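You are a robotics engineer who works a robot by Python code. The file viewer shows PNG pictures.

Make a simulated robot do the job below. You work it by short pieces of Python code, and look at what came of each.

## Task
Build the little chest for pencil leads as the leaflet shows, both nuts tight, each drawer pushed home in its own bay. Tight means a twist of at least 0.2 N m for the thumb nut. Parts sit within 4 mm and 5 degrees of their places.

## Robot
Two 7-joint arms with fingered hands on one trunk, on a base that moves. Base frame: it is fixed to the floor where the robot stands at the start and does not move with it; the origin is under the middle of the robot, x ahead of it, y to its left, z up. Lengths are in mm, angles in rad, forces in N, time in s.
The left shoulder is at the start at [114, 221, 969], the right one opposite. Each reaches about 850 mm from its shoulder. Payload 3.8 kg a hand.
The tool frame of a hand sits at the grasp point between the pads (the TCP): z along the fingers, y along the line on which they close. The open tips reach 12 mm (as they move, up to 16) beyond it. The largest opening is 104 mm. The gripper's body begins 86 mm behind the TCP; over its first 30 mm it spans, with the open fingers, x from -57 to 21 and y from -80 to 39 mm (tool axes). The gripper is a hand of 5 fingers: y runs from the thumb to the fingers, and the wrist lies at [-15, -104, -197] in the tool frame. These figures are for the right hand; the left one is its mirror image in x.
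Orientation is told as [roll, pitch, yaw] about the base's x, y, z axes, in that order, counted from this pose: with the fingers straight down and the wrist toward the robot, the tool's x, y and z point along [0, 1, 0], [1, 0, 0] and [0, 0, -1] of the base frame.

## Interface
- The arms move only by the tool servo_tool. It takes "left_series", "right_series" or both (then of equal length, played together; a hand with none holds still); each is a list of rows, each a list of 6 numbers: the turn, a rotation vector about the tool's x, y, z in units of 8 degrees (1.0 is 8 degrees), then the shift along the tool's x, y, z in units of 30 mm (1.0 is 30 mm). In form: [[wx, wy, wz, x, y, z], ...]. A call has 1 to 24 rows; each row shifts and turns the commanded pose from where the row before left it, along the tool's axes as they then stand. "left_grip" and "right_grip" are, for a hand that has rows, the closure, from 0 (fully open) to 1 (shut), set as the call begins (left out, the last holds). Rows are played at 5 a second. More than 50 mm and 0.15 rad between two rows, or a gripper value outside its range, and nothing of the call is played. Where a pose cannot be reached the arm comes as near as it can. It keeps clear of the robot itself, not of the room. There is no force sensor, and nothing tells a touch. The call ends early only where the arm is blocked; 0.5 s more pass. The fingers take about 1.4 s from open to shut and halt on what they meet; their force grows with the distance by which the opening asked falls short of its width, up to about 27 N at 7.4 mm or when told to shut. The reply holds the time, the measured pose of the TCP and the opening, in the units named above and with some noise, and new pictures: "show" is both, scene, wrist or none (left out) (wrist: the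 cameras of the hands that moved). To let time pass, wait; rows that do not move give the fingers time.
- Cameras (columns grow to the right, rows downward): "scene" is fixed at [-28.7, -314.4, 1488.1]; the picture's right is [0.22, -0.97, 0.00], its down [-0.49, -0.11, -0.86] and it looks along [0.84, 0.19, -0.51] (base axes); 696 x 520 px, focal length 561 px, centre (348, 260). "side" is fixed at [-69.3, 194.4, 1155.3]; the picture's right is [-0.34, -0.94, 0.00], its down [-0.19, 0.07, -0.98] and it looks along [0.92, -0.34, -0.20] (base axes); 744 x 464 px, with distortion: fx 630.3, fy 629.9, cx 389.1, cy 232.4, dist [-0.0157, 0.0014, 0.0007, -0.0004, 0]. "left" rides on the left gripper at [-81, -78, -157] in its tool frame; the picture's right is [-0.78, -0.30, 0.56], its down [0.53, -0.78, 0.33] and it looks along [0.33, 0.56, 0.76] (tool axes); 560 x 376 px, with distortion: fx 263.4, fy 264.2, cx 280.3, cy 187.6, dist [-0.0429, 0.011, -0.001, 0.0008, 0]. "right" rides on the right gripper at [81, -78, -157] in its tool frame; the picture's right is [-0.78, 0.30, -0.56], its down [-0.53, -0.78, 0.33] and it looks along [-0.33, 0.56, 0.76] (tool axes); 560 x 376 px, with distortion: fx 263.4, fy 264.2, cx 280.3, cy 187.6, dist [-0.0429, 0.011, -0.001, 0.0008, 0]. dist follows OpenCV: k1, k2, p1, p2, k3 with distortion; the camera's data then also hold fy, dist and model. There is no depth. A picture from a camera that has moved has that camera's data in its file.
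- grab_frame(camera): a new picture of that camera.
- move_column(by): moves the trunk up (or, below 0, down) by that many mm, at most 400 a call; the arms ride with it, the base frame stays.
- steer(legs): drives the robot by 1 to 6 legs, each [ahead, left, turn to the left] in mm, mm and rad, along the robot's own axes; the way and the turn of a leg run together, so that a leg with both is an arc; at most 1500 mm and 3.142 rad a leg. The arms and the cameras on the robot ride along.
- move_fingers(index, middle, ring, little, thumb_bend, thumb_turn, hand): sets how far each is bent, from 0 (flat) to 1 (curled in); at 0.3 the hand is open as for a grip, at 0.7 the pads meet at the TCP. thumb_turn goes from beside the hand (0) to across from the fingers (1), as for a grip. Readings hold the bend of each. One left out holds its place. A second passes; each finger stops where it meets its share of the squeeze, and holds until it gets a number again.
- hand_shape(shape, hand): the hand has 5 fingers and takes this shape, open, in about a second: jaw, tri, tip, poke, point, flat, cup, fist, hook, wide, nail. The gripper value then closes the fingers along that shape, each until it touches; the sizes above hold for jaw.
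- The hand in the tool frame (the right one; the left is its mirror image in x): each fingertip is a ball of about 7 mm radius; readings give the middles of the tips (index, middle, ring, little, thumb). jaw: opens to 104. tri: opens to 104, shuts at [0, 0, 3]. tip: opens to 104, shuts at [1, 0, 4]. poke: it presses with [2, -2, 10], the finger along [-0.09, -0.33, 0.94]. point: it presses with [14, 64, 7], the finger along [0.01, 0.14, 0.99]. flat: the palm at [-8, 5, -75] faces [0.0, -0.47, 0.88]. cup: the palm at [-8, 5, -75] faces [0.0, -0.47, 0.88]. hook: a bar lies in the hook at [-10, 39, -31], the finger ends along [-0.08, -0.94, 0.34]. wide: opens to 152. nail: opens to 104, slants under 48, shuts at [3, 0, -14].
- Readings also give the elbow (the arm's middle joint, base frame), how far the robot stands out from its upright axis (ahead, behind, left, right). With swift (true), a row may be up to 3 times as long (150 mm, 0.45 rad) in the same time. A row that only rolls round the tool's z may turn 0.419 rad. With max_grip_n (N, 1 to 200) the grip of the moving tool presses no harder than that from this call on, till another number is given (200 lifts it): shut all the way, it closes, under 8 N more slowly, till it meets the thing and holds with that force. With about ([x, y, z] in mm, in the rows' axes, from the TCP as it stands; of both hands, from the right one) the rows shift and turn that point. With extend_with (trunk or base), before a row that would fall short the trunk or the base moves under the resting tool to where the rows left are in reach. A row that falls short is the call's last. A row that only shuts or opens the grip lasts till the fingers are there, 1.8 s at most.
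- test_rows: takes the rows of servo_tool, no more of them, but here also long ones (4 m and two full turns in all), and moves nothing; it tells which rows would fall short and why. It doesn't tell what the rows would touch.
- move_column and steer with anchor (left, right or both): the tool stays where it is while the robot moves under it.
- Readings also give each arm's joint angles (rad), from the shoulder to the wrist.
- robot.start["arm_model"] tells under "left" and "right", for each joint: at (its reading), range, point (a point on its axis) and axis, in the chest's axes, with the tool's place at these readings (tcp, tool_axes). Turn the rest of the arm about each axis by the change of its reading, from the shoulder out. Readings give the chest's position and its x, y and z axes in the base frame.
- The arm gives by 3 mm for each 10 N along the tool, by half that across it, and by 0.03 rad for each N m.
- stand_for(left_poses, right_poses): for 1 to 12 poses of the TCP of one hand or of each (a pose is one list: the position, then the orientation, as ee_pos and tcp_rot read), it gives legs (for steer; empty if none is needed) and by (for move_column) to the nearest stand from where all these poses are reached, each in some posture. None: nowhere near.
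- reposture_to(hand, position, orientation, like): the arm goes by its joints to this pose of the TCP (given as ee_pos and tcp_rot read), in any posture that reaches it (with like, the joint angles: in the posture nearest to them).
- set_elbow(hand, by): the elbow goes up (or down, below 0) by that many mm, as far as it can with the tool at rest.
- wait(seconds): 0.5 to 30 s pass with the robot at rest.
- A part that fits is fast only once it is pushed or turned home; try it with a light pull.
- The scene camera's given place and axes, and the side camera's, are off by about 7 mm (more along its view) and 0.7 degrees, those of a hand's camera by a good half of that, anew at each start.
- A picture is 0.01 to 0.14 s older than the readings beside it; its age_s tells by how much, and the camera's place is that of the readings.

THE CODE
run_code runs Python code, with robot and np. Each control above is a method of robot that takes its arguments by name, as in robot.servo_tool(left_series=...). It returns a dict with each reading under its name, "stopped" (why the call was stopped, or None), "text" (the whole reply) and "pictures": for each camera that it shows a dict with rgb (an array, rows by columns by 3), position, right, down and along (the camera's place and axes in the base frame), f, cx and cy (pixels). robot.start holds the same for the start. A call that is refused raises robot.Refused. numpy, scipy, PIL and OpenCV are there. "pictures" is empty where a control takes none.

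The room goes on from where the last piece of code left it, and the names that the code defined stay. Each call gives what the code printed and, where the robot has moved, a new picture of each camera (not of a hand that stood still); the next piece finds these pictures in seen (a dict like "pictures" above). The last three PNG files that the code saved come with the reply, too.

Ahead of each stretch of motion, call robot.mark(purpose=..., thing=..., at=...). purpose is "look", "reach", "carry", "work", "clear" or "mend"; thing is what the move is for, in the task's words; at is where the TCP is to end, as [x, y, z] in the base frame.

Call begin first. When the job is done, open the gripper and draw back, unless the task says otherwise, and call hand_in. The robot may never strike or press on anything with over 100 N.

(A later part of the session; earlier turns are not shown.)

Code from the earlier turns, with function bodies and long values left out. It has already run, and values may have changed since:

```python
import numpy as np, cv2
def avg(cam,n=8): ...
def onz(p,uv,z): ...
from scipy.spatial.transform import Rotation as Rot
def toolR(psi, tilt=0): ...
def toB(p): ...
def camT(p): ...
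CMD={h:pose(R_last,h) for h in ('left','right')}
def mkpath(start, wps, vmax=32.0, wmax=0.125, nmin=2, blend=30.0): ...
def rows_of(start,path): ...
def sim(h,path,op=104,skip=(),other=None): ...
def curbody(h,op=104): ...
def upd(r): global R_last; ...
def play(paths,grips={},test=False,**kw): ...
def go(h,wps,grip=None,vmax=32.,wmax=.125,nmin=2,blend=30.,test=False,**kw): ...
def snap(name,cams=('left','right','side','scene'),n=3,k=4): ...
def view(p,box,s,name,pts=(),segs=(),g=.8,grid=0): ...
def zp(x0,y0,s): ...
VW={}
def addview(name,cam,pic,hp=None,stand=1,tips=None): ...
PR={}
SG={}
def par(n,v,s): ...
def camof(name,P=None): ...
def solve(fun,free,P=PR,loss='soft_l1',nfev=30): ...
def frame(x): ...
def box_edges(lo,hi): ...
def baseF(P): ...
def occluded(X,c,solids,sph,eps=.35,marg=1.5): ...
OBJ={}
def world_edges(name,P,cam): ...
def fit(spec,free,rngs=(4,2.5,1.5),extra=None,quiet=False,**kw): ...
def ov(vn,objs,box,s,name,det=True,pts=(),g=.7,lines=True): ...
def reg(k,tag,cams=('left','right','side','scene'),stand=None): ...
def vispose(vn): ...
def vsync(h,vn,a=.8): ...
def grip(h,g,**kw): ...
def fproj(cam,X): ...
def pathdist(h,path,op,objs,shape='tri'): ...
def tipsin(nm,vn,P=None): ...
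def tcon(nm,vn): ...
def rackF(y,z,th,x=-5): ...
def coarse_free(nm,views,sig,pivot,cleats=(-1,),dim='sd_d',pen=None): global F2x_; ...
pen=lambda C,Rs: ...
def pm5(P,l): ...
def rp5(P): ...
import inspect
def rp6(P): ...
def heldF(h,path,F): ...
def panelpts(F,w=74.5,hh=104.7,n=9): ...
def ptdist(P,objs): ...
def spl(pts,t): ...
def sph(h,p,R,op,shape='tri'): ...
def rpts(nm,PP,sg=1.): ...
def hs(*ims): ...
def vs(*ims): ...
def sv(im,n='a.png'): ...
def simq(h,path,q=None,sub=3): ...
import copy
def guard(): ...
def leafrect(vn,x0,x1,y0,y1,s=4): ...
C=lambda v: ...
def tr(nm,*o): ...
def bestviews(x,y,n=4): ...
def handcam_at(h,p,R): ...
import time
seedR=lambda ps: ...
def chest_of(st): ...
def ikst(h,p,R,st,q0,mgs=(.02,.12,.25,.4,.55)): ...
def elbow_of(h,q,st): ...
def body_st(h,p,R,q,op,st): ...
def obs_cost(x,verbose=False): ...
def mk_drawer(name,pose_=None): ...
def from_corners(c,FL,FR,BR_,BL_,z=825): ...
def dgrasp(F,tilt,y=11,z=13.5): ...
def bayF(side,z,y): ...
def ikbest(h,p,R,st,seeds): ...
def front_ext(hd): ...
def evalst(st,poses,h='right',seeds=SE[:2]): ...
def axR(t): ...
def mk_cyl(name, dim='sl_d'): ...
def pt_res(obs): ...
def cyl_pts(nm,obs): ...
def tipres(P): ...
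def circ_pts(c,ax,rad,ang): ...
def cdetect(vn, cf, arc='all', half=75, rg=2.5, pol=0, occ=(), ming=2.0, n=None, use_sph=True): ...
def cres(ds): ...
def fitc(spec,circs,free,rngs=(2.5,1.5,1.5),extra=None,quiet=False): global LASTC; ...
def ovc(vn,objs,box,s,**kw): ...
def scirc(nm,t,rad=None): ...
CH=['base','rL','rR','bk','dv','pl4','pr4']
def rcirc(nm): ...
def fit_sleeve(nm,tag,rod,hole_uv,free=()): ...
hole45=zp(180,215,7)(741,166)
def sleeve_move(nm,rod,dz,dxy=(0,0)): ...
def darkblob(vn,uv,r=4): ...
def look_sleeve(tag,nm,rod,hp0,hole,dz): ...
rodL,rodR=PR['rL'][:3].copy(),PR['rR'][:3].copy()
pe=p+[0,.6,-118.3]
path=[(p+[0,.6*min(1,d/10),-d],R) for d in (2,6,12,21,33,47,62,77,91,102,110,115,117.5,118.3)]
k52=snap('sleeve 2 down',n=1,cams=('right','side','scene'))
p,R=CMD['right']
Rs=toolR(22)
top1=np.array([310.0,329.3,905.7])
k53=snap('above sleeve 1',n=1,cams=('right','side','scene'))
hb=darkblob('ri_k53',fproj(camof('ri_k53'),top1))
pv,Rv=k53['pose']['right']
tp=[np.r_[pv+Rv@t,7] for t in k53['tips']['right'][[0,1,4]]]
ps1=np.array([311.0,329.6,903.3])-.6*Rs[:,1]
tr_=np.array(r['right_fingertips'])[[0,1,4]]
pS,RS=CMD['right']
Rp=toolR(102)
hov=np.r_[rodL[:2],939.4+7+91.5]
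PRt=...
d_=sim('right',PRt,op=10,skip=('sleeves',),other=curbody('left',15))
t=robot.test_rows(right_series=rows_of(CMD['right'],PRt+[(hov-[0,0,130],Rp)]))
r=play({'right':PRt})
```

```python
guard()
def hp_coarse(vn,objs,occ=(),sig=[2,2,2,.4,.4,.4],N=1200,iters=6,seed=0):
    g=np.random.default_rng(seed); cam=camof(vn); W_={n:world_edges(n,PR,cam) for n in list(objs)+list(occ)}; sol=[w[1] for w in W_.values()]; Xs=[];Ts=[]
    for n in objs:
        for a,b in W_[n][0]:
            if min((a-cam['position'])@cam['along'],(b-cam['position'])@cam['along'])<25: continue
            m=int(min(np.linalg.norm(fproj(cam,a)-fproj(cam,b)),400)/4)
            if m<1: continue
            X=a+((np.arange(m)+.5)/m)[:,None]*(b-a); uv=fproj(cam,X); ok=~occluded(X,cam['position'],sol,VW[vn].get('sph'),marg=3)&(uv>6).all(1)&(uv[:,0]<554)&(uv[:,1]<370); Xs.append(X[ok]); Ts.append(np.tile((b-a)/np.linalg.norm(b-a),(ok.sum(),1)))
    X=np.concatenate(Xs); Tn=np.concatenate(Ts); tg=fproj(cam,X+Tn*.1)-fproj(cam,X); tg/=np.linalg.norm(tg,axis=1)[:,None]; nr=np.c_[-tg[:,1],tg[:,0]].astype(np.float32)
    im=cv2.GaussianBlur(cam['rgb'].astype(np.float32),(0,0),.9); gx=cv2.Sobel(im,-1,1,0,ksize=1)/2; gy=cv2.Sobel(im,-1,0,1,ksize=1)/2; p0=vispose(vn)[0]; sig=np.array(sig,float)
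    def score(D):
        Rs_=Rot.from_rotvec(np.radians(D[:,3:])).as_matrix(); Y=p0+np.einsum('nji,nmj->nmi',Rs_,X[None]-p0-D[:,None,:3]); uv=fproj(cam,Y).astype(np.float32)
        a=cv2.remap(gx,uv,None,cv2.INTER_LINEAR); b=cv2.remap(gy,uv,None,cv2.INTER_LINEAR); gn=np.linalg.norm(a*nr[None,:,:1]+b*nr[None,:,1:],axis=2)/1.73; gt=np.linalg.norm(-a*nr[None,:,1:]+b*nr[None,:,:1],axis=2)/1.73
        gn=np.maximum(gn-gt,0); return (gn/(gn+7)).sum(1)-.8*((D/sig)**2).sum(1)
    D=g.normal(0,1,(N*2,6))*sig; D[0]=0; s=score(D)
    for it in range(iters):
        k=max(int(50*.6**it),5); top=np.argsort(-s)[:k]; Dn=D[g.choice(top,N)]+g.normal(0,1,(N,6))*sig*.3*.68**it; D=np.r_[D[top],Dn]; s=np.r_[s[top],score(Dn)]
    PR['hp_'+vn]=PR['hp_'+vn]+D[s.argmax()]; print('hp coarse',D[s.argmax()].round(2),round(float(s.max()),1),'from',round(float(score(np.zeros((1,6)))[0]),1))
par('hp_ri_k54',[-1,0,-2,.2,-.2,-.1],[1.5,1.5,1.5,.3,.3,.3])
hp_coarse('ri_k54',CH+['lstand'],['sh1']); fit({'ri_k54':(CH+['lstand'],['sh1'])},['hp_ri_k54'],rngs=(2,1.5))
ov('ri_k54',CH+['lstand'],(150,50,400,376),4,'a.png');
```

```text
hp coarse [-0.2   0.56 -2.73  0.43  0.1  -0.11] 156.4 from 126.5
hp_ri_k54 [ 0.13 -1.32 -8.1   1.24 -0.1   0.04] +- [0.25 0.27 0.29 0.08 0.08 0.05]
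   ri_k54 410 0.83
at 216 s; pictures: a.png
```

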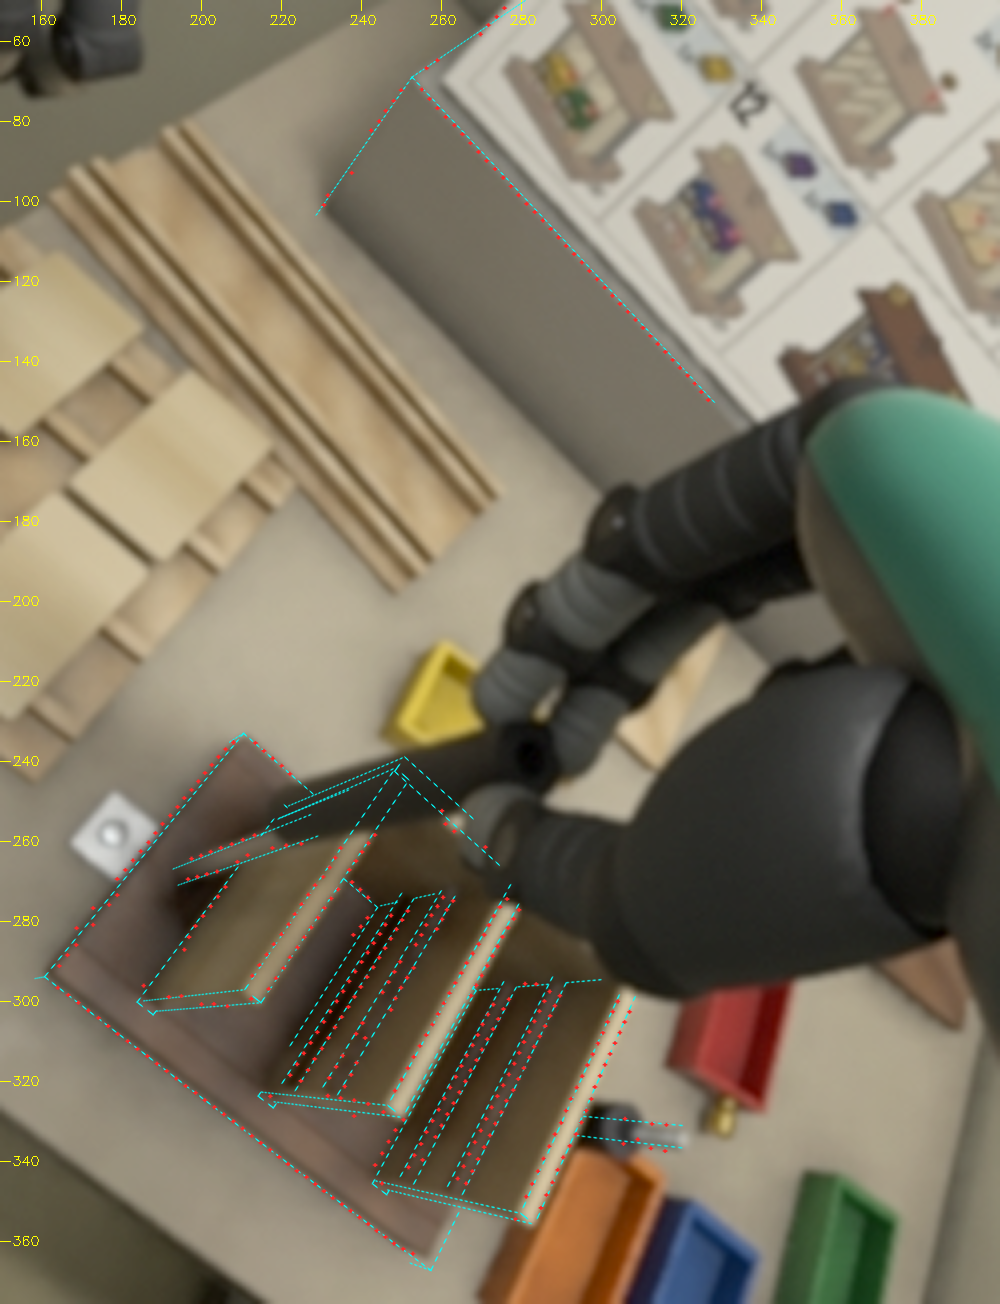

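```python
guard(); PRbak=copy.deepcopy(PR); SGbak=copy.deepcopy(SG)
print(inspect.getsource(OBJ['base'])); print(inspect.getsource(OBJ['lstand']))
for n_k in ('cam_left','cam_side','cam_scene','base','base_d','groove','bk_d','sd_d','cleat','lstand'): print(n_k,PR[n_k],SG[n_k])
print([k for k in PR if k.startswith('stand')])
```

```text
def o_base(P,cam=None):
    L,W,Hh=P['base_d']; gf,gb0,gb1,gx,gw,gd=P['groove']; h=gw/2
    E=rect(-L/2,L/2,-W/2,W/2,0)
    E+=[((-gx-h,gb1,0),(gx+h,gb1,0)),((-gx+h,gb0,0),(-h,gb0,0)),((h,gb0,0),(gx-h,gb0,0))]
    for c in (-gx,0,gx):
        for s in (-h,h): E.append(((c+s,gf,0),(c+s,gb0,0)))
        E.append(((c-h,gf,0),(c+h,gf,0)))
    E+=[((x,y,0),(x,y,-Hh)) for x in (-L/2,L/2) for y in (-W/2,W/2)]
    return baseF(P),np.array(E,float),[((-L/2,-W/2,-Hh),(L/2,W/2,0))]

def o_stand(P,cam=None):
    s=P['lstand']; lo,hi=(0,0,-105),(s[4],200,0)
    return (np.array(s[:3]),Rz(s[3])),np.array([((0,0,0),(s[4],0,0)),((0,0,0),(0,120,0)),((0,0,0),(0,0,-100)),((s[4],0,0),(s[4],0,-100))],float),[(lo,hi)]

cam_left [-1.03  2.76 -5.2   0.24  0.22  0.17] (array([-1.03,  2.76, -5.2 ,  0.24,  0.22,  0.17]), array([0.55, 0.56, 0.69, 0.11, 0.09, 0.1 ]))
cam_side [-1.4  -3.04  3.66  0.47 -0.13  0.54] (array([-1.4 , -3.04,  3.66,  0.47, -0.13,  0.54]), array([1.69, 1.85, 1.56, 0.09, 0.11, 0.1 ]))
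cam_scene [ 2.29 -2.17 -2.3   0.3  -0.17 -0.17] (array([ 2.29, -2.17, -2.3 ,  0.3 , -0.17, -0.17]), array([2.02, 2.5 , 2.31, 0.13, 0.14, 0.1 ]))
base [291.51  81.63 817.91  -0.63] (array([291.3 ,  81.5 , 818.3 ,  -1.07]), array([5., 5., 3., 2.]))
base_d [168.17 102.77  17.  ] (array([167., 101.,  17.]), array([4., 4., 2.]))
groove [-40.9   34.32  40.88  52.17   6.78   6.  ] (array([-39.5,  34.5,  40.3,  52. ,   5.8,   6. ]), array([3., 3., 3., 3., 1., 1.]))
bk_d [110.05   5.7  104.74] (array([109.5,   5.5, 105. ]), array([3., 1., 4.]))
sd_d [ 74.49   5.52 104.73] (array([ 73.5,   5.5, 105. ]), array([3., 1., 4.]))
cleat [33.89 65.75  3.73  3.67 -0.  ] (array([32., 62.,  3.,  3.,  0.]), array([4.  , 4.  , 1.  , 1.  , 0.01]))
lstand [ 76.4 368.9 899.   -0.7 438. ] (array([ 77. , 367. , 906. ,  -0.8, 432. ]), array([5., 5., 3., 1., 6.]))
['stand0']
at 216 s; pictures: none, as the robot has not moved
```

```python
guard()
par('slR',np.r_[rodR,0,0],[.5,.5,.3,.3,.3])
B0=['base','rL','rR']
spec={'ri_k30':(['base','rL','bk','lstand'],['dv','ph']),'ri_k31':(['base','rL','lstand'],['bk','dv','ph']),'ri_k33':(B0+['bk','dv'],['pl1']),'ri_k34':(B0+['bk','dv'],['pl2']),'ri_k37':(['lstand','base'],['bk','dv','pl4']),'ri_k43':(['lstand'],[]),
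'ri_k45':(CH+['lstand'],['sa']),'ri_k51':(CH+['lstand'],['sg1']),'ri_k52':(['base','rL','bk','dv','pl4','pr4','lstand'],['slR']),'ri_k54':(CH+['lstand'],['sh1','slR']),
'le_k36':(['lstand'],['p1']),'le_k38':(['lstand'],[]),'le_k39':(['base','bk','dv','pl4','rL'],['pr1']),'le_k40':(['base','rR','bk','dv'],['pl4','pr2']),'le_k42':(['base','rR','bk','dv'],['pl4','pr4']),'le_k43':(CH,[]),
'si_k45':(CH+['lstand'],['sa']),'sc_k45':(CH+['lstand'],['sa']),'sd0':(B0+['lstand'],[]),'sc0':(B0+['lstand'],[]),'si_k13':(B0+['bk'],[])}
for v in ('le_k5','le_k7','le_k14'):
    pass
del spec['si_k13']
hpv=[v for v in spec if VW[v]['hp'] is not None]
for v,o,oc in (('ri_k52',spec['ri_k52'][0],['slR']),('le_k43',CH,[])):
    hp_coarse(v,o,oc); fit({v:(o,oc)},['hp_'+v],rngs=(2,),quiet=True)
for v in hpv: SG['hp_'+v]=(np.zeros(6),np.array([1.1,1.1,1.1,.3,.3,.3]))
for n_k,s in (('cam_left',[3,3,3,.4,.4,.4]),('cam_right',[3,3,3,.4,.4,.4]),('cam_side',[6,6,6,.6,.6,.6]),('cam_scene',[6,6,6,.6,.6,.6])): SG[n_k]=(np.zeros(6),np.array(s,float))
par('rL',PR['rL'],[3,3,.01,.03,.03]); par('rR',PR['rR'],[3,3,.01,.03,.03]); par('rod_d',PR['rod_d'],[.2,.01])
for n_k in ('bk','dv','pl4','pr4'): par(n_k,PR[n_k],[3,3,3,2,1,1])
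def struct(P):
    B=baseF(P); r=[]
    for n,x in (('dv',0),('pl4',-1),('pr4',1)):
        l=B[1].T@(P[n][:3]-B[0]); r+=[(l[0]-x*P['groove'][3])/.4,(l[2]-(P['bk'][2]-B[0][2]))/.2]
    r+=[((B[1].T@(P['bk'][:3]-B[0]))[1]-(P['groove'][1]+P['groove'][2])/2)/.4,(P['bk_d'][2]-P['sd_d'][2])/.1,(P['bk_d'][1]-P['sd_d'][1])/.1,(P['bk'][2]-B[0][2]+10.4)/.3]
    a,b=[B[1].T@(P[n][:3]-B[0]) for n in ('rL','rR')]; r+=[(a[0]+b[0])/.15,(a[1]-b[1])/.15]
    return np.array(r)
def tipresL(P):
    return np.zeros(0)
free=['cam_left','cam_right','cam_side','cam_scene','base','base_d','groove','bk_d','sd_d','cleat','lstand','rL','rR','rod_d','bk','dv','pl4','pr4']+['hp_'+v for v in hpv]
t0=time.time(); fit(spec,free,rngs=(1.5,1.5),extra=lambda P:np.r_[struct(P),tipres(P)]); print(time.time()-t0)
```

```text
hp coarse [-2.    0.01 -1.42  0.39 -0.36 -0.17] 375.7 from 224.6
hp coarse [ 0.07 -0.95 -0.74 -0.02  0.29  0.02] 126.8 from 115.2
cam_left [-1.07  2.08 -5.04  0.11  0.12  0.1 ] +- [0.76 0.8  0.85 0.15 0.15 0.14]
cam_right [ 4.8   0.22  0.93  0.01 -0.2  -0.19] +- [0.46 0.46 0.55 0.11 0.11 0.11]
cam_side [ 0.5  -2.47  3.36  0.43 -0.18  0.6 ] +- [1.94 2.02 1.49 0.08 0.1  0.07]
cam_scene [ 5.17 -4.03  3.07  0.52 -0.01 -0.16] +- [1.94 1.89 2.41 0.11 0.1  0.07]
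base [291.98  81.25 818.76  -0.69] +- [0.38 0.37 0.68 0.1 ]
base_d [167.51 102.69  17.  ] +- [0.33 0.2  2.  ]
groove [-39.9   34.83  40.5   51.8    6.7    6.  ] +- [0.15 0.51 0.15 0.13 0.14 1.  ]
bk_d [109.94   5.62 105.18] +- [0.39 0.05 0.41]
sd_d [ 74.6    5.69 105.25] +- [0.76 0.04 0.41]
cleat [33.44 65.32  1.33  3.    0.  ] +- [0.24 0.44 0.33 0.08 0.01]
lstand [ 76.47 367.28 899.76  -0.57 436.82] +- [0.61 0.67 0.66 0.1  0.84]
rL [221.51  79.22 817.91   0.01  -0.01] +- [0.37 0.35 0.01 0.03 0.03]
rR [362.35  77.6  817.91   0.02  -0.01] +- [0.46 0.41 0.01 0.03 0.03]
rod_d [  2.84 121.  ] +- [0.03 0.01]
bk [292.93 118.99 808.33  -0.01   0.01  -0.72] +- [0.48 0.41 0.72 0.13 0.19 0.12]
dv [290.57  79.9  808.52  -0.73  -0.04 -90.75] +- [0.42 0.59 0.73 0.12 0.17 0.12]
pl4 [241.52  78.91 808.39  -0.55   0.85  89.57] +- [0.42 0.6  0.74 0.12 0.19 0.12]
pr4 [343.3   78.02 808.35   0.04  -0.18 -90.89] +- [0.48 0.68 0.74 0.16 0.33 0.21]
hp_ri_k30 [-0.97 -0.31  0.88 -0.02 -0.02  0.04] +- [0.66 0.43 0.47 0.13 0.16 0.12]
hp_ri_k31 [ 0.55  0.18 -0.45  0.14 -0.   -0.02] +- [0.68 0.57 0.6  0.18 0.16 0.13]
hp_ri_k33 [-0.44 -1.25  1.55  0.01  0.14 -0.24] +- [0.43 0.43 0.45 0.13 0.13 0.11]
hp_ri_k34 [ 0.2   0.04  0.07 -0.06  0.27 -0.18] +- [0.44 0.43 0.45 0.13 0.14 0.12]
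hp_ri_k37 [ 0.59 -0.57 -0.29 -0.22 -0.14  0.09] +- [0.82 0.85 0.65 0.21 0.2  0.12]
hp_ri_k43 [ 0.01  0.85 -0.06  0.03 -0.01 -0.09] +- [1.1  0.64 1.1  0.3  0.3  0.13]
hp_ri_k45 [-0.26  0.68  0.48  0.12  0.04 -0.18] +- [0.46 0.45 0.46 0.12 0.12 0.1 ]
hp_ri_k51 [-1.3   0.17  1.    0.15  0.11 -0.07] +- [0.46 0.45 0.45 0.12 0.12 0.1 ]
hp_ri_k52 [-0.51  0.16  0.57 -0.    0.11 -0.04] +- [0.43 0.42 0.41 0.12 0.11 0.1 ]
hp_ri_k54 [ 0.62 -0.62 -4.35  0.5  -0.09  0.08] +- [0.46 0.51 0.49 0.13 0.13 0.11]
hp_le_k36 [ 0.39  0.02  0.03  0.01 -0.08 -0.07] +- [0.7  0.9  0.95 0.29 0.21 0.19]
hp_le_k38 [ 0.37  0.17  0.08  0.01  0.01 -0.01] +- [0.72 0.92 0.88 0.27 0.21 0.21]
hp_le_k39 [ 0.34  0.75 -0.57  0.   -0.    0.05] +- [0.56 0.6  0.64 0.17 0.16 0.15]
hp_le_k40 [ 0.51  0.55  0.16 -0.01  0.07  0.06] +- [0.54 0.53 0.61 0.16 0.16 0.15]
hp_le_k42 [-0.07 -0.28  0.06  0.13  0.17 -0.06] +- [0.55 0.53 0.59 0.15 0.15 0.15]
hp_le_k43 [-0.9  -0.24  0.92 -0.09 -0.06  0.15] +- [0.83 0.75 0.86 0.16 0.21 0.15]
   ri_k30 255 0.42   ri_k31 135 0.56   ri_k33 445 0.45   ri_k34 399 0.51   ri_k37 70 0.16   ri_k43 142 0.15   ri_k45 534 0.36   ri_k51 615 0.35   ri_k52 929 0.38   ri_k54 392 0.64   le_k36 89 0.17   le_k38 74 0.64   le_k39 325 0.39   le_k40 282 0.52   le_k42 337 0.43   le_k43 183 0.51   si_k45 256 0.49   sc_k45 180 0.44   sd0 236 0.53   sc0 240 0.35
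37.096447706222534
at 216 s; pictures: none, as the robot has not moved
```

```python
guard(); PR['cleat']=np.array([33.5,65.4,3.,3.,0.])
for n_k in ('rL','rR'): par(n_k,np.r_[PR[n_k][:2],PR['base'][2],0,0],[.1,.1,.01,.02,.02])
rodL,rodR=PR['rL'][:3].copy(),PR['rR'][:3].copy(); par('rod_d',[2.84,121.],[.03,.01])
def refit_sleeve(tag,nm,rod,objs=None):
    o='ri_'+tag; par('hp_'+o,PR['hp_'+o],[1.5,1.5,2,.3,.3,.3]); fit({o:(objs or CH,[nm])},['hp_'+o],rngs=(2.5,1.5),quiet=True); par(nm,PR[nm],[3,3,3,3,3]); 
    return fit_sleeve(nm,tag,rod,darkblob(o,hole45))
for tag,nm in (('k47','sc1'),('k50','sf1'),('k51','sg1')): refit_sleeve(tag,nm,'rR')
par('sh1',np.r_[rodL[:2]+[-4,-3],948,0,1],[3,3,3,3,3]); print(darkblob('ri_k54',hole45))
d=fit_sleeve('sh1','k54','rL',darkblob('ri_k54',hole45))
sv(hs(ovc('ri_k54',['sh1','rL'],(180,215,310,290),7),ovc('si_k54',['sh1','rL'],(445,165,485,255),8),ovc('sc_k54',['sh1','rL'],(410,215,450,305),8)))
```

```text
sc1 [364.62  77.98 940.38   0.07  -0.56] +- [0.2  0.15 0.21 0.18 0.23]
rR [362.32  77.63 818.76  -0.    -0.  ] +- [0.1  0.09 0.01 0.02 0.02]
hp_ri_k47 [-0.72  0.2   0.47  0.07  0.   -0.22] +- [0.16 0.17 0.24 0.06 0.06 0.06]
   ri_k47 570 0.41   si_k47 36 0.63   sc_k47 29 0.63
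circles [('ri_k47', 11, 0.32), ('si_k47', 5, 0.16), ('si_k47', 5, 0.45)]
foot - rod tip [2.3  0.35 0.62] lean [ 0.07 -0.56] hand-cmd [145.06  -0.3   -8.98]
sf1 [364.2   78.42 940.33   0.72   0.23] +- [0.2  0.15 0.21 0.18 0.23]
rR [362.32  77.62 818.76  -0.    -0.  ] +- [0.1  0.09 0.01 0.02 0.02]
hp_ri_k50 [-0.04  0.79 -0.46  0.12  0.09 -0.2 ] +- [0.16 0.17 0.24 0.06 0.06 0.06]
   ri_k50 549 0.44   si_k50 38 0.61   sc_k50 31 0.43
circles [('ri_k50', 11, 0.4), ('si_k50', 5, 0.21), ('si_k50', 5, 0.64)]
foot - rod tip [1.89 0.79 0.57] lean [0.72 0.23] hand-cmd [145.21  -0.87  -8.96]
sg1 [363.16  77.01 937.64   0.32  -0.1 ] +- [0.2  0.15 0.22 0.18 0.23]
rR [362.35  77.57 818.76   0.     0.  ] +- [0.1  0.09 0.01 0.02 0.02]
hp_ri_k51 [-1.25 -0.03  0.9   0.12  0.14 -0.19] +- [0.16 0.17 0.24 0.06 0.06 0.06]
   ri_k51 552 0.4   si_k51 37 0.51   sc_k51 28 0.55
circles [('ri_k51', 11, 0.26), ('si_k51', 5, 0.72), ('si_k51', 5, 0.37)]
foot - rod tip [ 0.81 -0.55 -2.12] lean [ 0.32 -0.1 ] hand-cmd [143.92  -2.04 -11.  ]
[282.04 238.84]
sh1 [213.81  75.48 948.05  -0.71   4.57] +- [0.24 0.19 0.2  0.22 0.28]
rL [221.44  79.27 818.76  -0.    -0.  ] +- [0.09 0.09 0.01 0.02 0.02]
hp_ri_k54 [ 0.87  0.29 -4.59  0.22 -0.04  0.07] +- [0.23 0.3  0.34 0.08 0.08 0.09]
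   ri_k54 365 0.61   si_k54 86 0.47   sc_k54 59 0.29
circles [('ri_k54', 10, 0.37), ('si_k54', 5, 0.48), ('si_k54', 5, 1.09)]
foot - rod tip [-7.62 -3.79  8.29] lean [-0.71  4.57] hand-cmd [ 2.4  -1.3   0.51]
at 216 s; pictures: a.png
```

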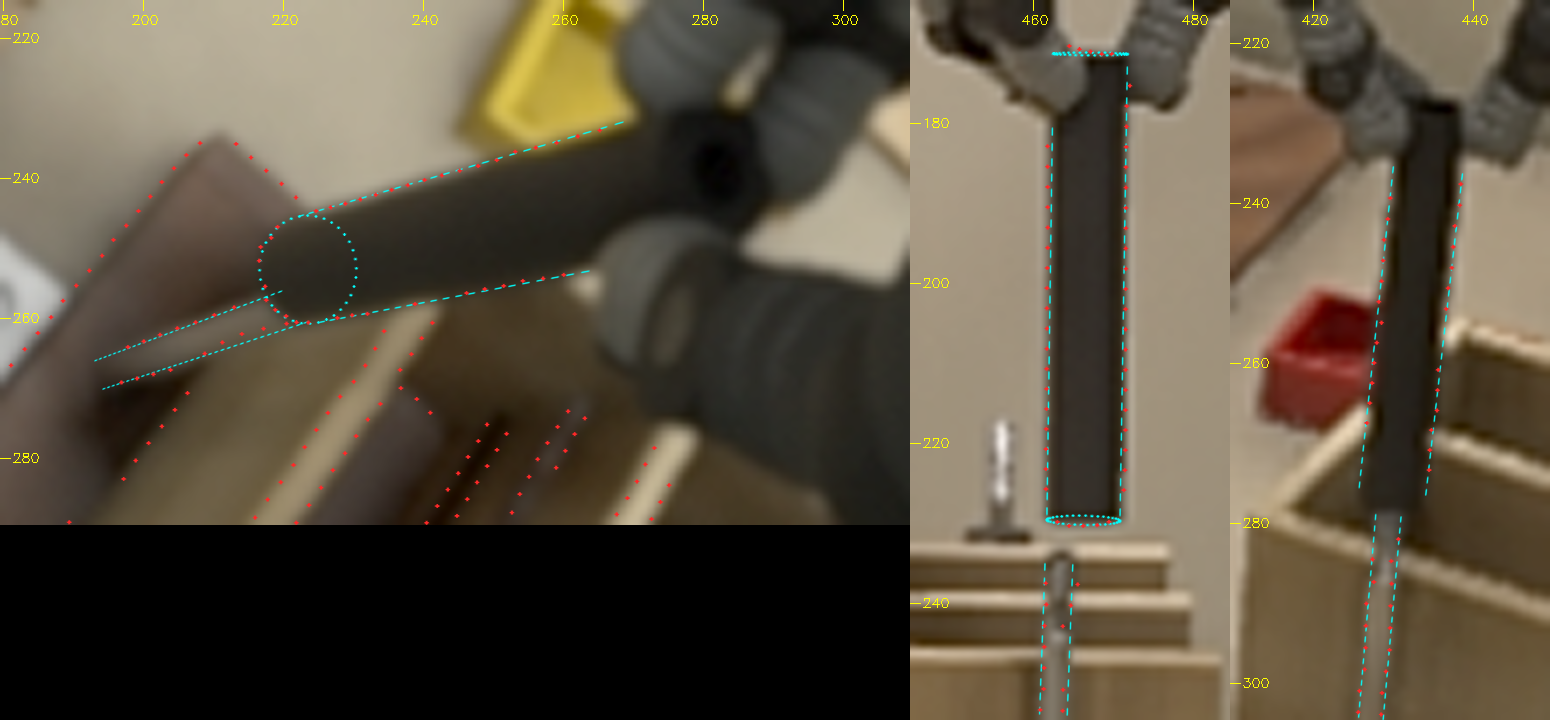

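```python
guard(); vsync('right','ri_k54',1.)
w=sleeve_move('sh1','rL',5.); robot.mark(purpose='carry',thing='sleeve',at=toB(w[0]))
r=go('right',[w],vmax=4,wmax=.035,nmin=3)
hole54=darkblob('ri_k54',hole45)
k55=look_sleeve('k55','si1','rL',np.zeros(6),hole54,5)
```

```text
right t 217.5 pos [ 222.37   80.26 1038.  ] err [-0.91  0.06  2.42] rot err deg [-0.09 -0.08  0.07] w 7.4 q [1.758, 1.075, -1.464, 2.314, -1.997, 1.374, -2.147] elbow [ 539.84 -164.35 1197.5 ] chest [  66.35 -348.22 1185.3 ]  
[  7.8  10.5   4.4  -8.   10.5   4.1  -0.5 -11.9   3.1]
si1 [224.21  83.65 944.3    1.43  -1.85] +- [0.23 0.18 0.21 0.19 0.24]
rL [221.42  79.28 818.76  -0.    -0.  ] +- [0.09 0.09 0.01 0.02 0.02]
hp_ri_k55 [ 1.04  2.01 -2.46  0.22  0.05  0.05] +- [0.23 0.3  0.34 0.08 0.08 0.09]
   ri_k55 389 0.72   si_k55 80 0.43   sc_k55 55 0.33
circles [('ri_k55', 11, 0.94), ('si_k55', 5, 2.68), ('si_k55', 5, 0.65)]
foot - rod tip [2.79 4.36 4.55] lean [ 1.43 -1.85] hand-cmd [ 0.13  2.07 -0.03]
at 218 s; pictures: scene, right, side, a.png
```

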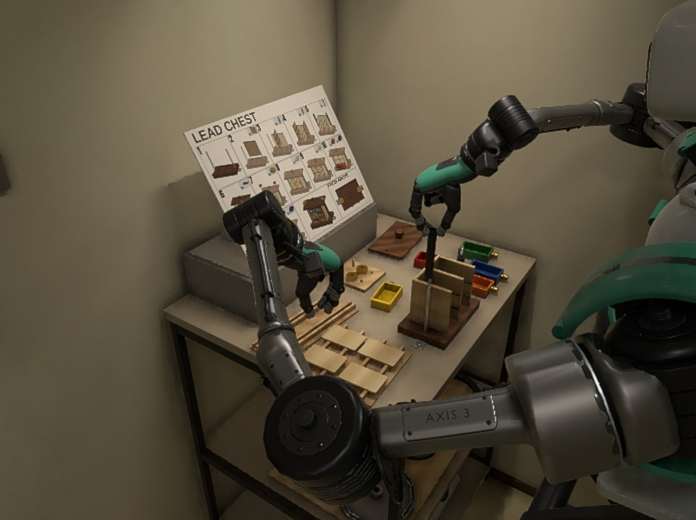

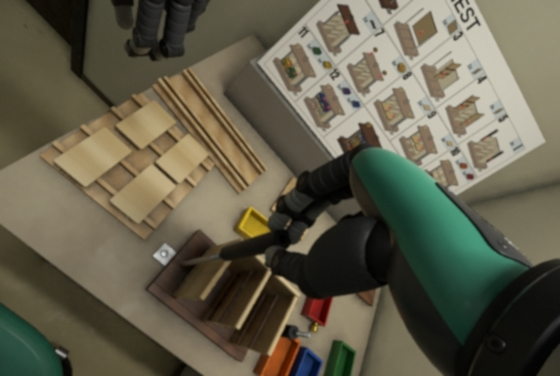

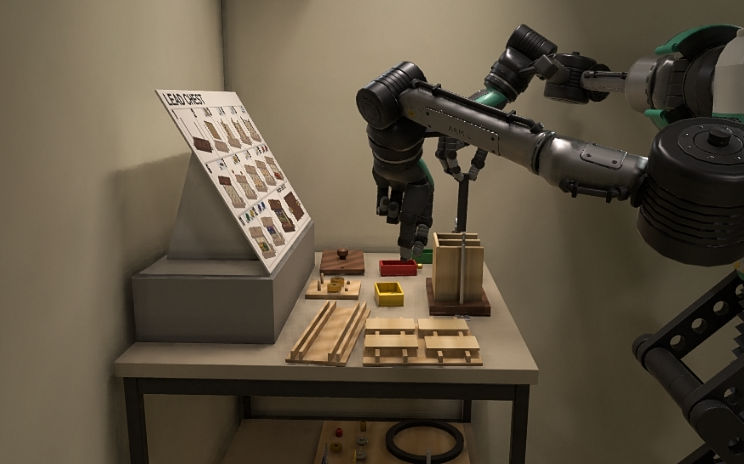

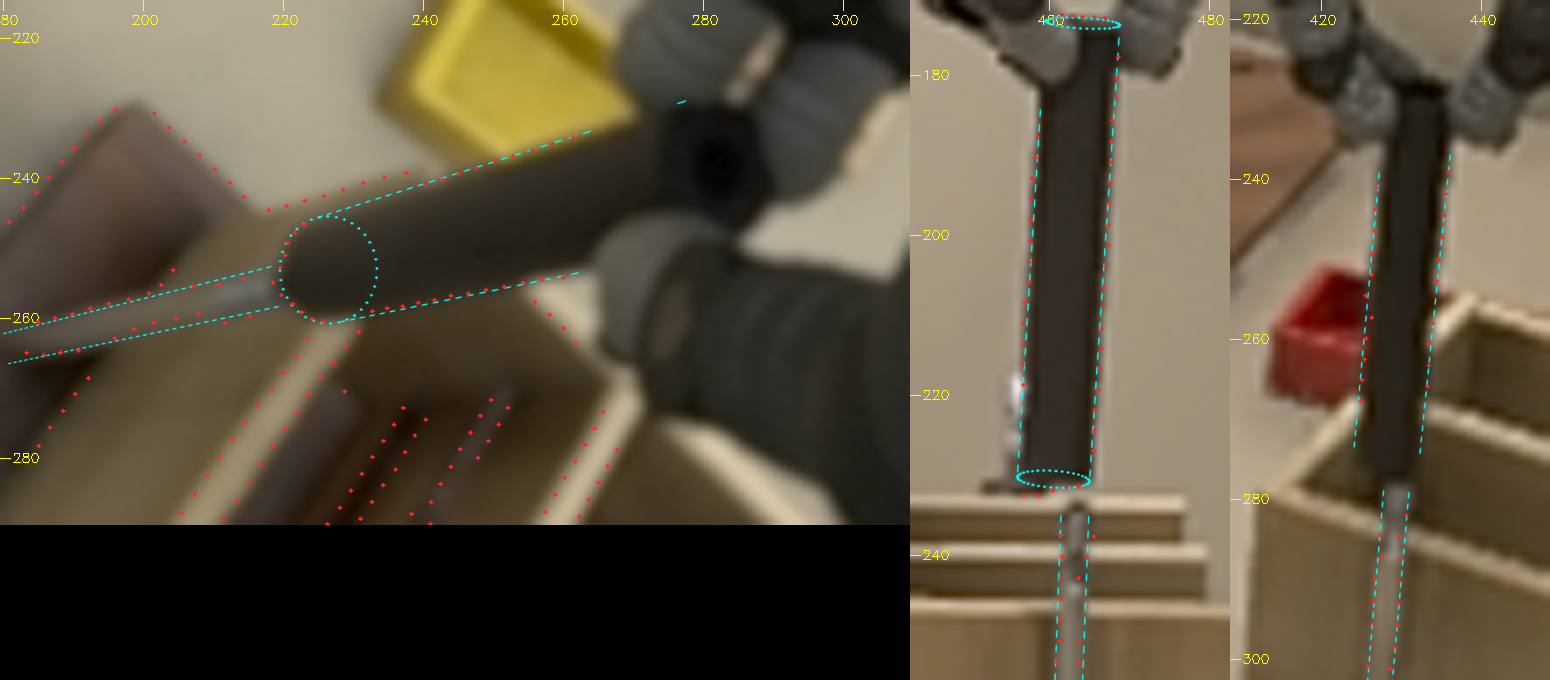

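```python
guard()
def footpx(cam,tag_nm='si1',vn='ri_k55'):
    addview('_t','right',camT(cam),VW[vn]['hp'],1,VW[vn]['tips']); VW['_t']['pic']=dict(VW[vn]['pic'],rgb=cam['rgb']); PR['hp__t']=PR['hp_'+vn].copy(); VW['_t']['sph']=VW[vn]['sph']
    par('_s',PR[tag_nm],[5,5,.01,.01,.01]); OBJ['_s']=mk_cyl('_s')
    for rg in (3.5,2):
        d=[cdetect('_t',scirc('_s',0),arc='near',half=88,pol=1,rg=rg)]; solve(cres(d),['_s'])
    return PR['_s'][:2]-PR[tag_nm][:2]
for i in range(5):
    r=robot.wait(seconds=.5); upd(r); f=avg('right',2); print(r['t'],footpx(f).round(2),np.array(r['right_fingertips'])[[0,1,4]].ravel(),r['right_bend'])
```

```text
218.5 [0.09 0.11] [  7.8  10.5   4.4  -8.   10.5   4.1  -0.5 -11.9   3.1] [0.67, 0.68, 1.0, 1.0, 0.67, 1.0]
219.0 [-0.11  0.15] [  7.8  10.5   4.4  -8.   10.5   4.1  -0.5 -11.9   3.1] [0.67, 0.68, 1.0, 1.0, 0.67, 1.0]
219.6 [-0.09  0.12] [  7.8  10.5   4.4  -8.   10.5   4.1  -0.5 -11.9   3.1] [0.67, 0.68, 1.0, 1.0, 0.67, 1.0]
220.1 [-0.05  0.12] [  7.8  10.5   4.4  -8.   10.5   4.1  -0.5 -11.9   3.1] [0.67, 0.68, 1.0, 1.0, 0.67, 1.0]
220.6 [-0.1   0.15] [  7.8  10.5   4.4  -8.   10.5   4.1  -0.5 -11.9   3.1] [0.67, 0.68, 1.0, 1.0, 0.67, 1.0]
at 221 s; pictures: scene, side
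```

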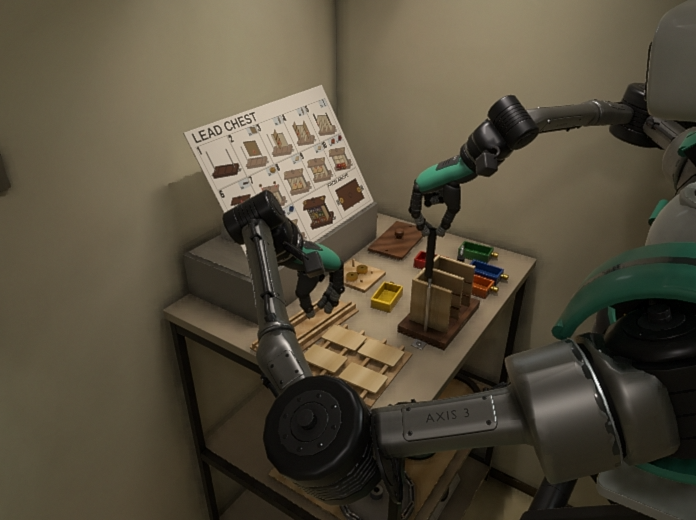

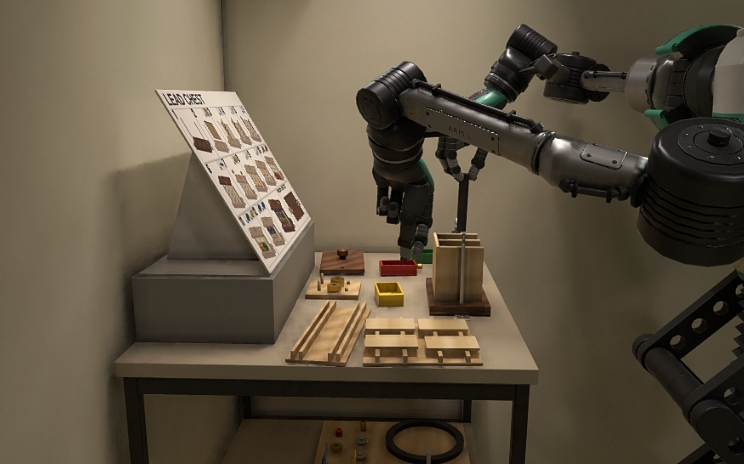

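```python
guard(); p,R=CMD['right']; dx=np.array([-2.3,-4.0,0])
robot.mark(purpose='carry',thing='sleeve',at=toB(p+dx+[0,0,-6.5]))
r=play({'right':[(p+dx*.5,R),(p+dx+[0,0,-.7],R),(p+dx+[0,0,-2.7],R),(p+dx+[0,0,-4.7],R),(p+dx+[0,0,-6.5],R)]})
k56=look_sleeve('k56','sj1','rL',np.zeros(6),hole54,-1)
```

```text
right t 221.9 pos [ 219.46   76.07 1032.4 ] err [-1.52 -0.13  3.32] rot err deg [-0.09 -0.08  0.07] w 7.4 q [1.745, 1.077, -1.471, 2.334, -2.016, 1.374, -2.126] elbow [ 536.93 -163.41 1195.6 ] chest [  66.31 -348.12 1185.3 ]  
[  7.8  10.5   4.4  -8.   10.5   4.1  -0.5 -11.9   3.1]
sj1 [221.79  79.3  938.4    1.67  -1.93] +- [0.23 0.18 0.21 0.19 0.24]
rL [221.42  79.29 818.76  -0.    -0.  ] +- [0.09 0.09 0.01 0.02 0.02]
hp_ri_k56 [ 1.48  1.71 -3.23  0.28  0.01  0.06] +- [0.23 0.3  0.34 0.08 0.08 0.09]
   ri_k56 373 0.75   si_k56 80 0.36   sc_k56 53 0.3
circles [('ri_k56', 11, 0.24), ('si_k56', 5, 0.52), ('si_k56', 5, 0.49)]
foot - rod tip [ 0.38  0.01 -1.36] lean [ 1.67 -1.93] hand-cmd [0.02 1.55 0.14]
at 222 s; pictures: scene, right, side, a.png
```

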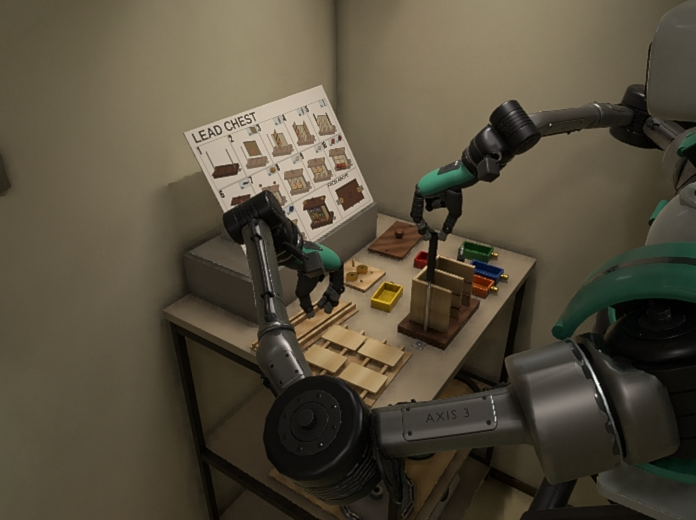

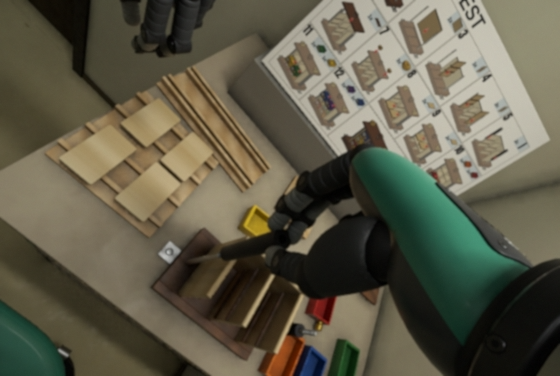

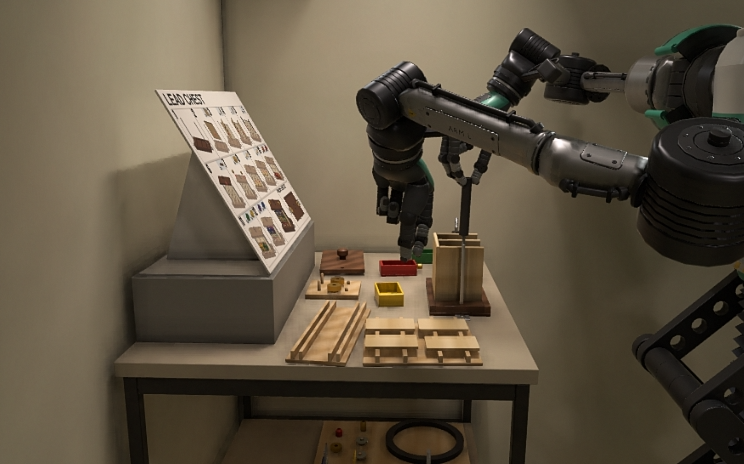

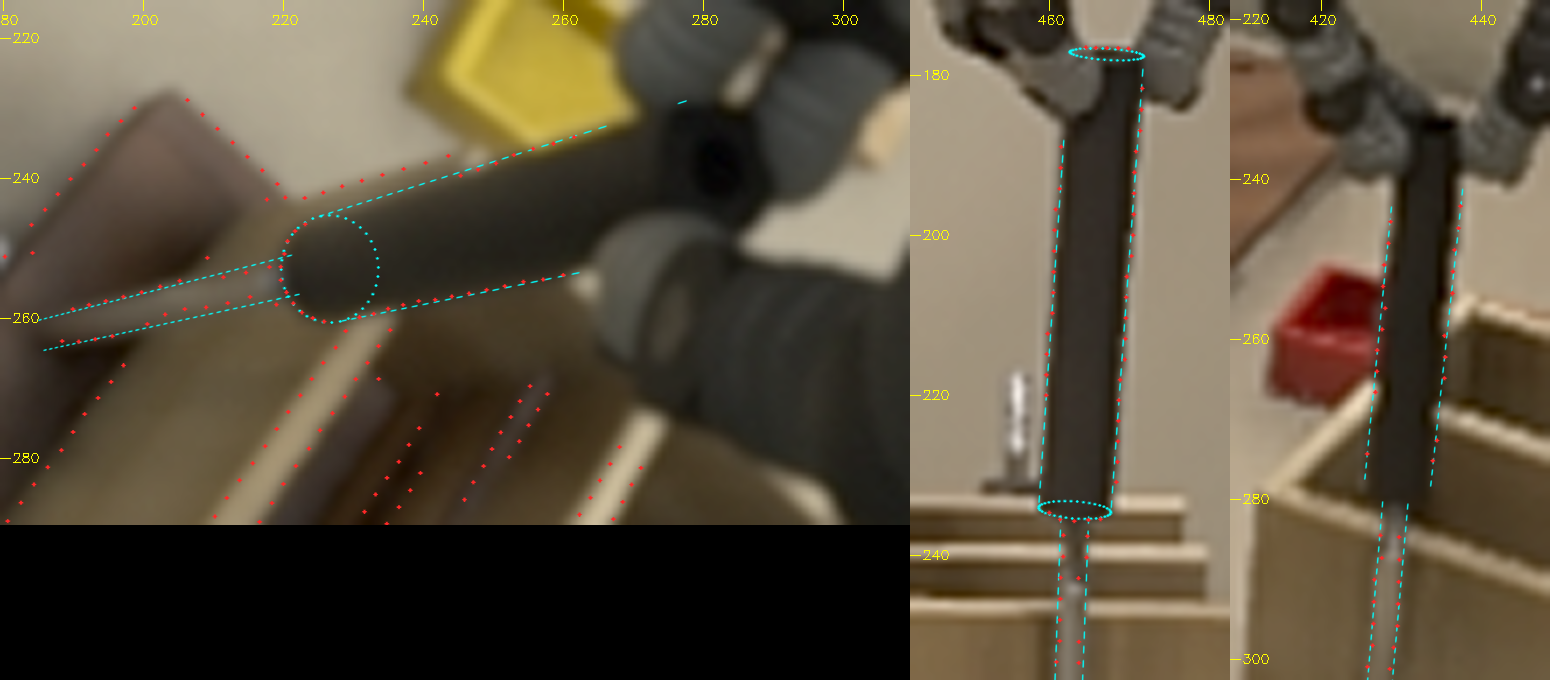

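```python
guard(); p,R=CMD['right']; dx=np.array([2.8,2.7,0]); pe=p+dx+[0,0,-119]
robot.mark(purpose='carry',thing='sleeve',at=toB(pe))
path=[(p+dx*min(1,d/12)+[0,0,-d],R) for d in (2,6,12,21,33,47,62,77,91,102,110,115,118,119)]
r=play({'right':path})
k57=snap('sleeve 1 down',n=1); reg(k57,'k57'); print(k57['tips']['right'][[0,1,4]].ravel())
sv(hs(view(camof('si_k57'),(420,200,500,325),7,None),view(camof('sc_k57'),(390,230,490,350),7,None)))
```

```text
right t 225.6 pos [221.86  79.64 913.9 ] err [-1.92  0.74  3.82] rot err deg [-0.09 -0.08  0.07] w 9.8 q [1.536, 1.075, -1.67, 2.311, -2.382, 1.19, -2.016] elbow [ 538.3  -165.36 1155.5 ] chest [  66.29 -348.34 1185.1 ]  
[  9.3  11.1   2.6  -9.3   8.9   4.2  -0.5 -11.9   3.1]
at 226 s; pictures: scene, right, side, a.png
```

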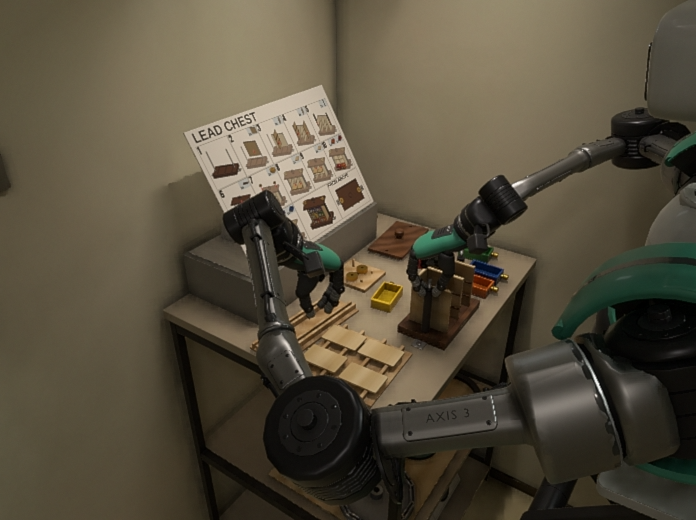

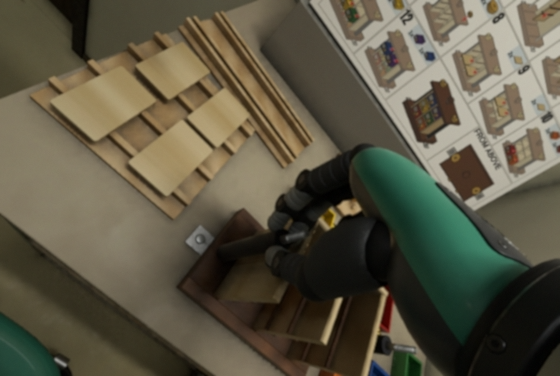

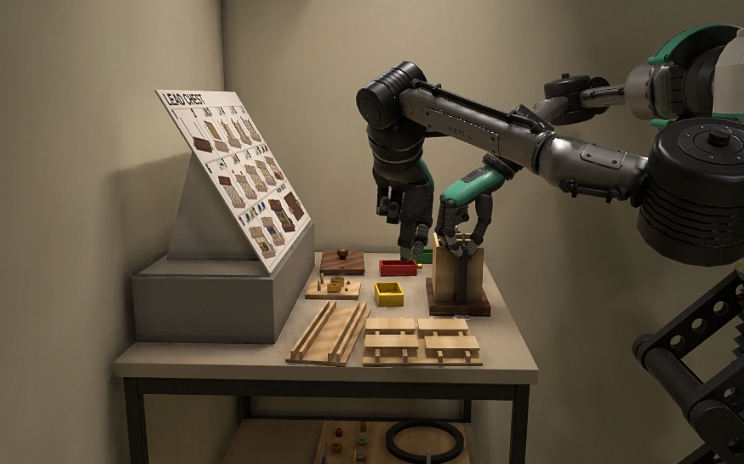

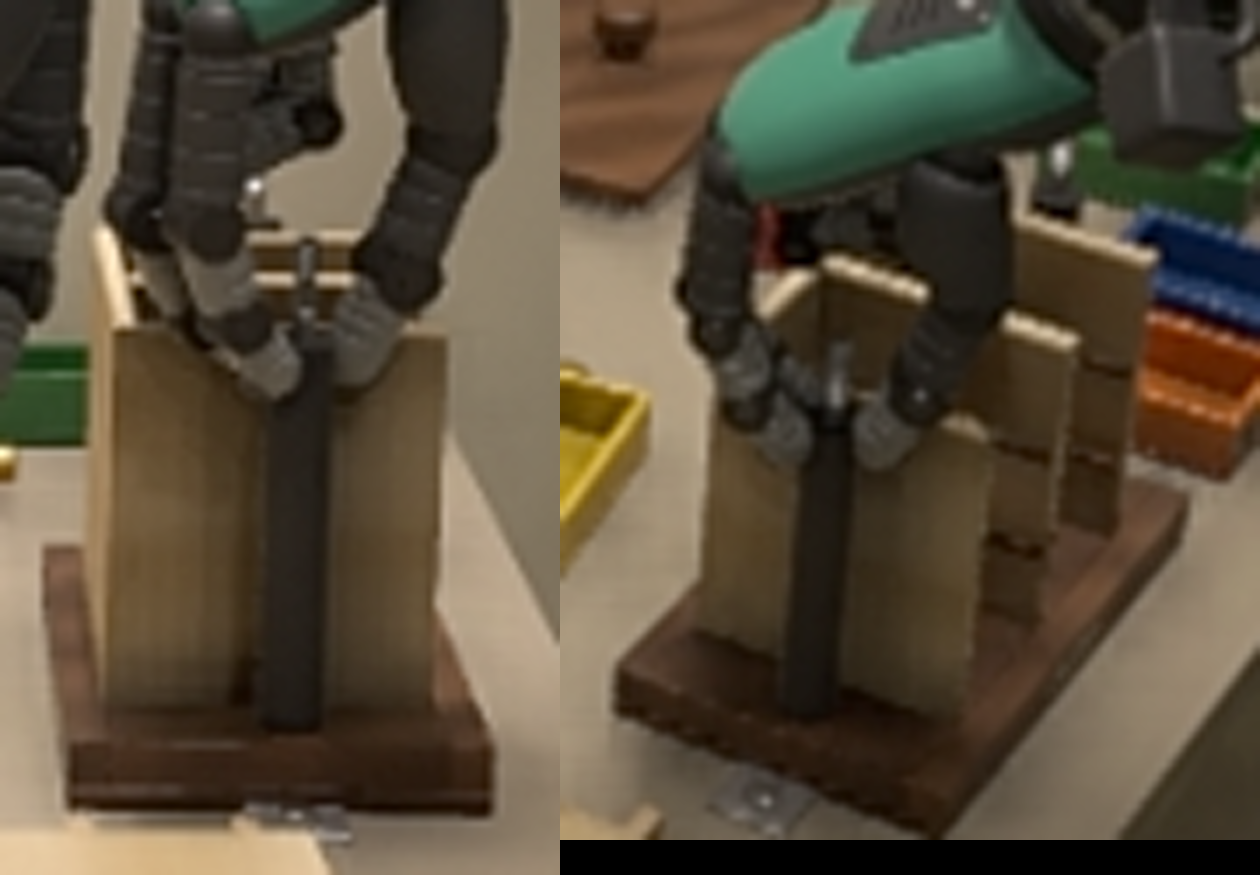

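```python
guard()
par('slL',np.r_[rodL,0,0],[.5,.5,.5,.5,.5]); OBJ['slL']=mk_cyl('slL'); par('slR',np.r_[rodR,0,0],[.5,.5,.5,.5,.5])
par('tp_d',[165,90,9.5],[3,3,1.5]); par('tp_h',[70.4,0,3.5],[.5,1,.5]); par('tp_k',[10.7,20.5,9,6],[1,1.5,1.5,1])   # knob radius, top height, underside height, neck radius
def mk_top(name):
    # frame: middle of the upper face
    def f(P,cam=None):
        L,W,t=P['tp_d']; lo,hi=(-L/2,-W/2,-t),(L/2,W/2,0); r_,h1,h0,rn=P['tp_k']; s=r_*.8
        return frame(P[name]),np.array(box_edges(lo,hi),float),[(lo,hi),((-s,-s,0),(s,s,h1))]
    return f
def tcirc(nm,which):
    def f(P):
        p,R=frame(P[nm]); x,y,rh=P['tp_h']; r_,h1,h0,rn=P['tp_k']
        c,rad={'L':((-x,y,0),rh),'R':((x,y,0),rh),'K':((0,y,h1),r_),'K0':((0,y,h0),r_)}[which]; return p+R@np.array(c,float),R[:,2],rad
    return f
par('top',[525.5,304.5,816,0,0,4.1],[3,3,2,.1,.1,2]); OBJ['top']=mk_top('top')
zr=zp(90,120,7); zc=zp(360,210,10); zi=zp(300,225,10); z34=zp(0,0,5)
def hole_pts(nm,obs): return lambda P:np.concatenate([(fproj(camof(v,P),tcirc(nm,w)(P)[0])-uv)/s for v,w,uv,s in obs])
hx=hole_pts('top',[('ri_k37','L',zr(271,555),.5),('ri_k37','R',zr(818,277),.5),('sc_k37','L',zc(266,404),.4),('sc_k37','R',zc(504,163),.4),('si_k42','L',zi(424,425),.4),('ri_k34','L',z34(616,70),.7),('ri_k37','K',zr(595,368),1),('si_k42','K',zi(426,245),.7)])
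solve(hx,['top','tp_h','tp_k'])
fit({'ri_k37':(['top'],[]),'sc_k37':(['top'],[]),'si_k54':(['top'],[]),'ri_k34':(['top'],[]),'ri_k52':(['top'],[]),'ri_k45':(['top'],[])},['top','tp_d','tp_h','tp_k'],rngs=(2,1.5),extra=hx)
sv(hs(ov('ri_k37',['top'],(90,120,240,245),6,None,pts=[tcirc('top',w)(PR)[0] for w in 'LRK']),ov('si_k54',['top'],(310,240,375,285),14,None,pts=[tcirc('top',w)(PR)[0] for w in ('L','K','K0')])))
sv(hs(view(camof('ri_k52'),(290,90,390,180),8,None),view(camof('sc_k57'),(360,210,440,265),10,None)),'b.png')
```

```text
top [524.91 304.05 815.3   -0.04  -0.04   4.16] +- [0.23 0.15 0.2  0.09 0.09 0.12]
tp_d [166.12  91.87  12.15] +- [0.4  0.24 0.2 ]
tp_h [70.46  0.08  3.5 ] +- [0.35 0.35 0.5 ]
tp_k [10.7  20.97  9.    6.  ] +- [1.   1.03 1.5  1.  ]
   ri_k37 61 0.48   sc_k37 75 0.86   si_k54 55 1.16   ri_k34 63 0.62   ri_k52 59 0.52   ri_k45 61 0.88
at 226 s; pictures: a.png, b.png
```

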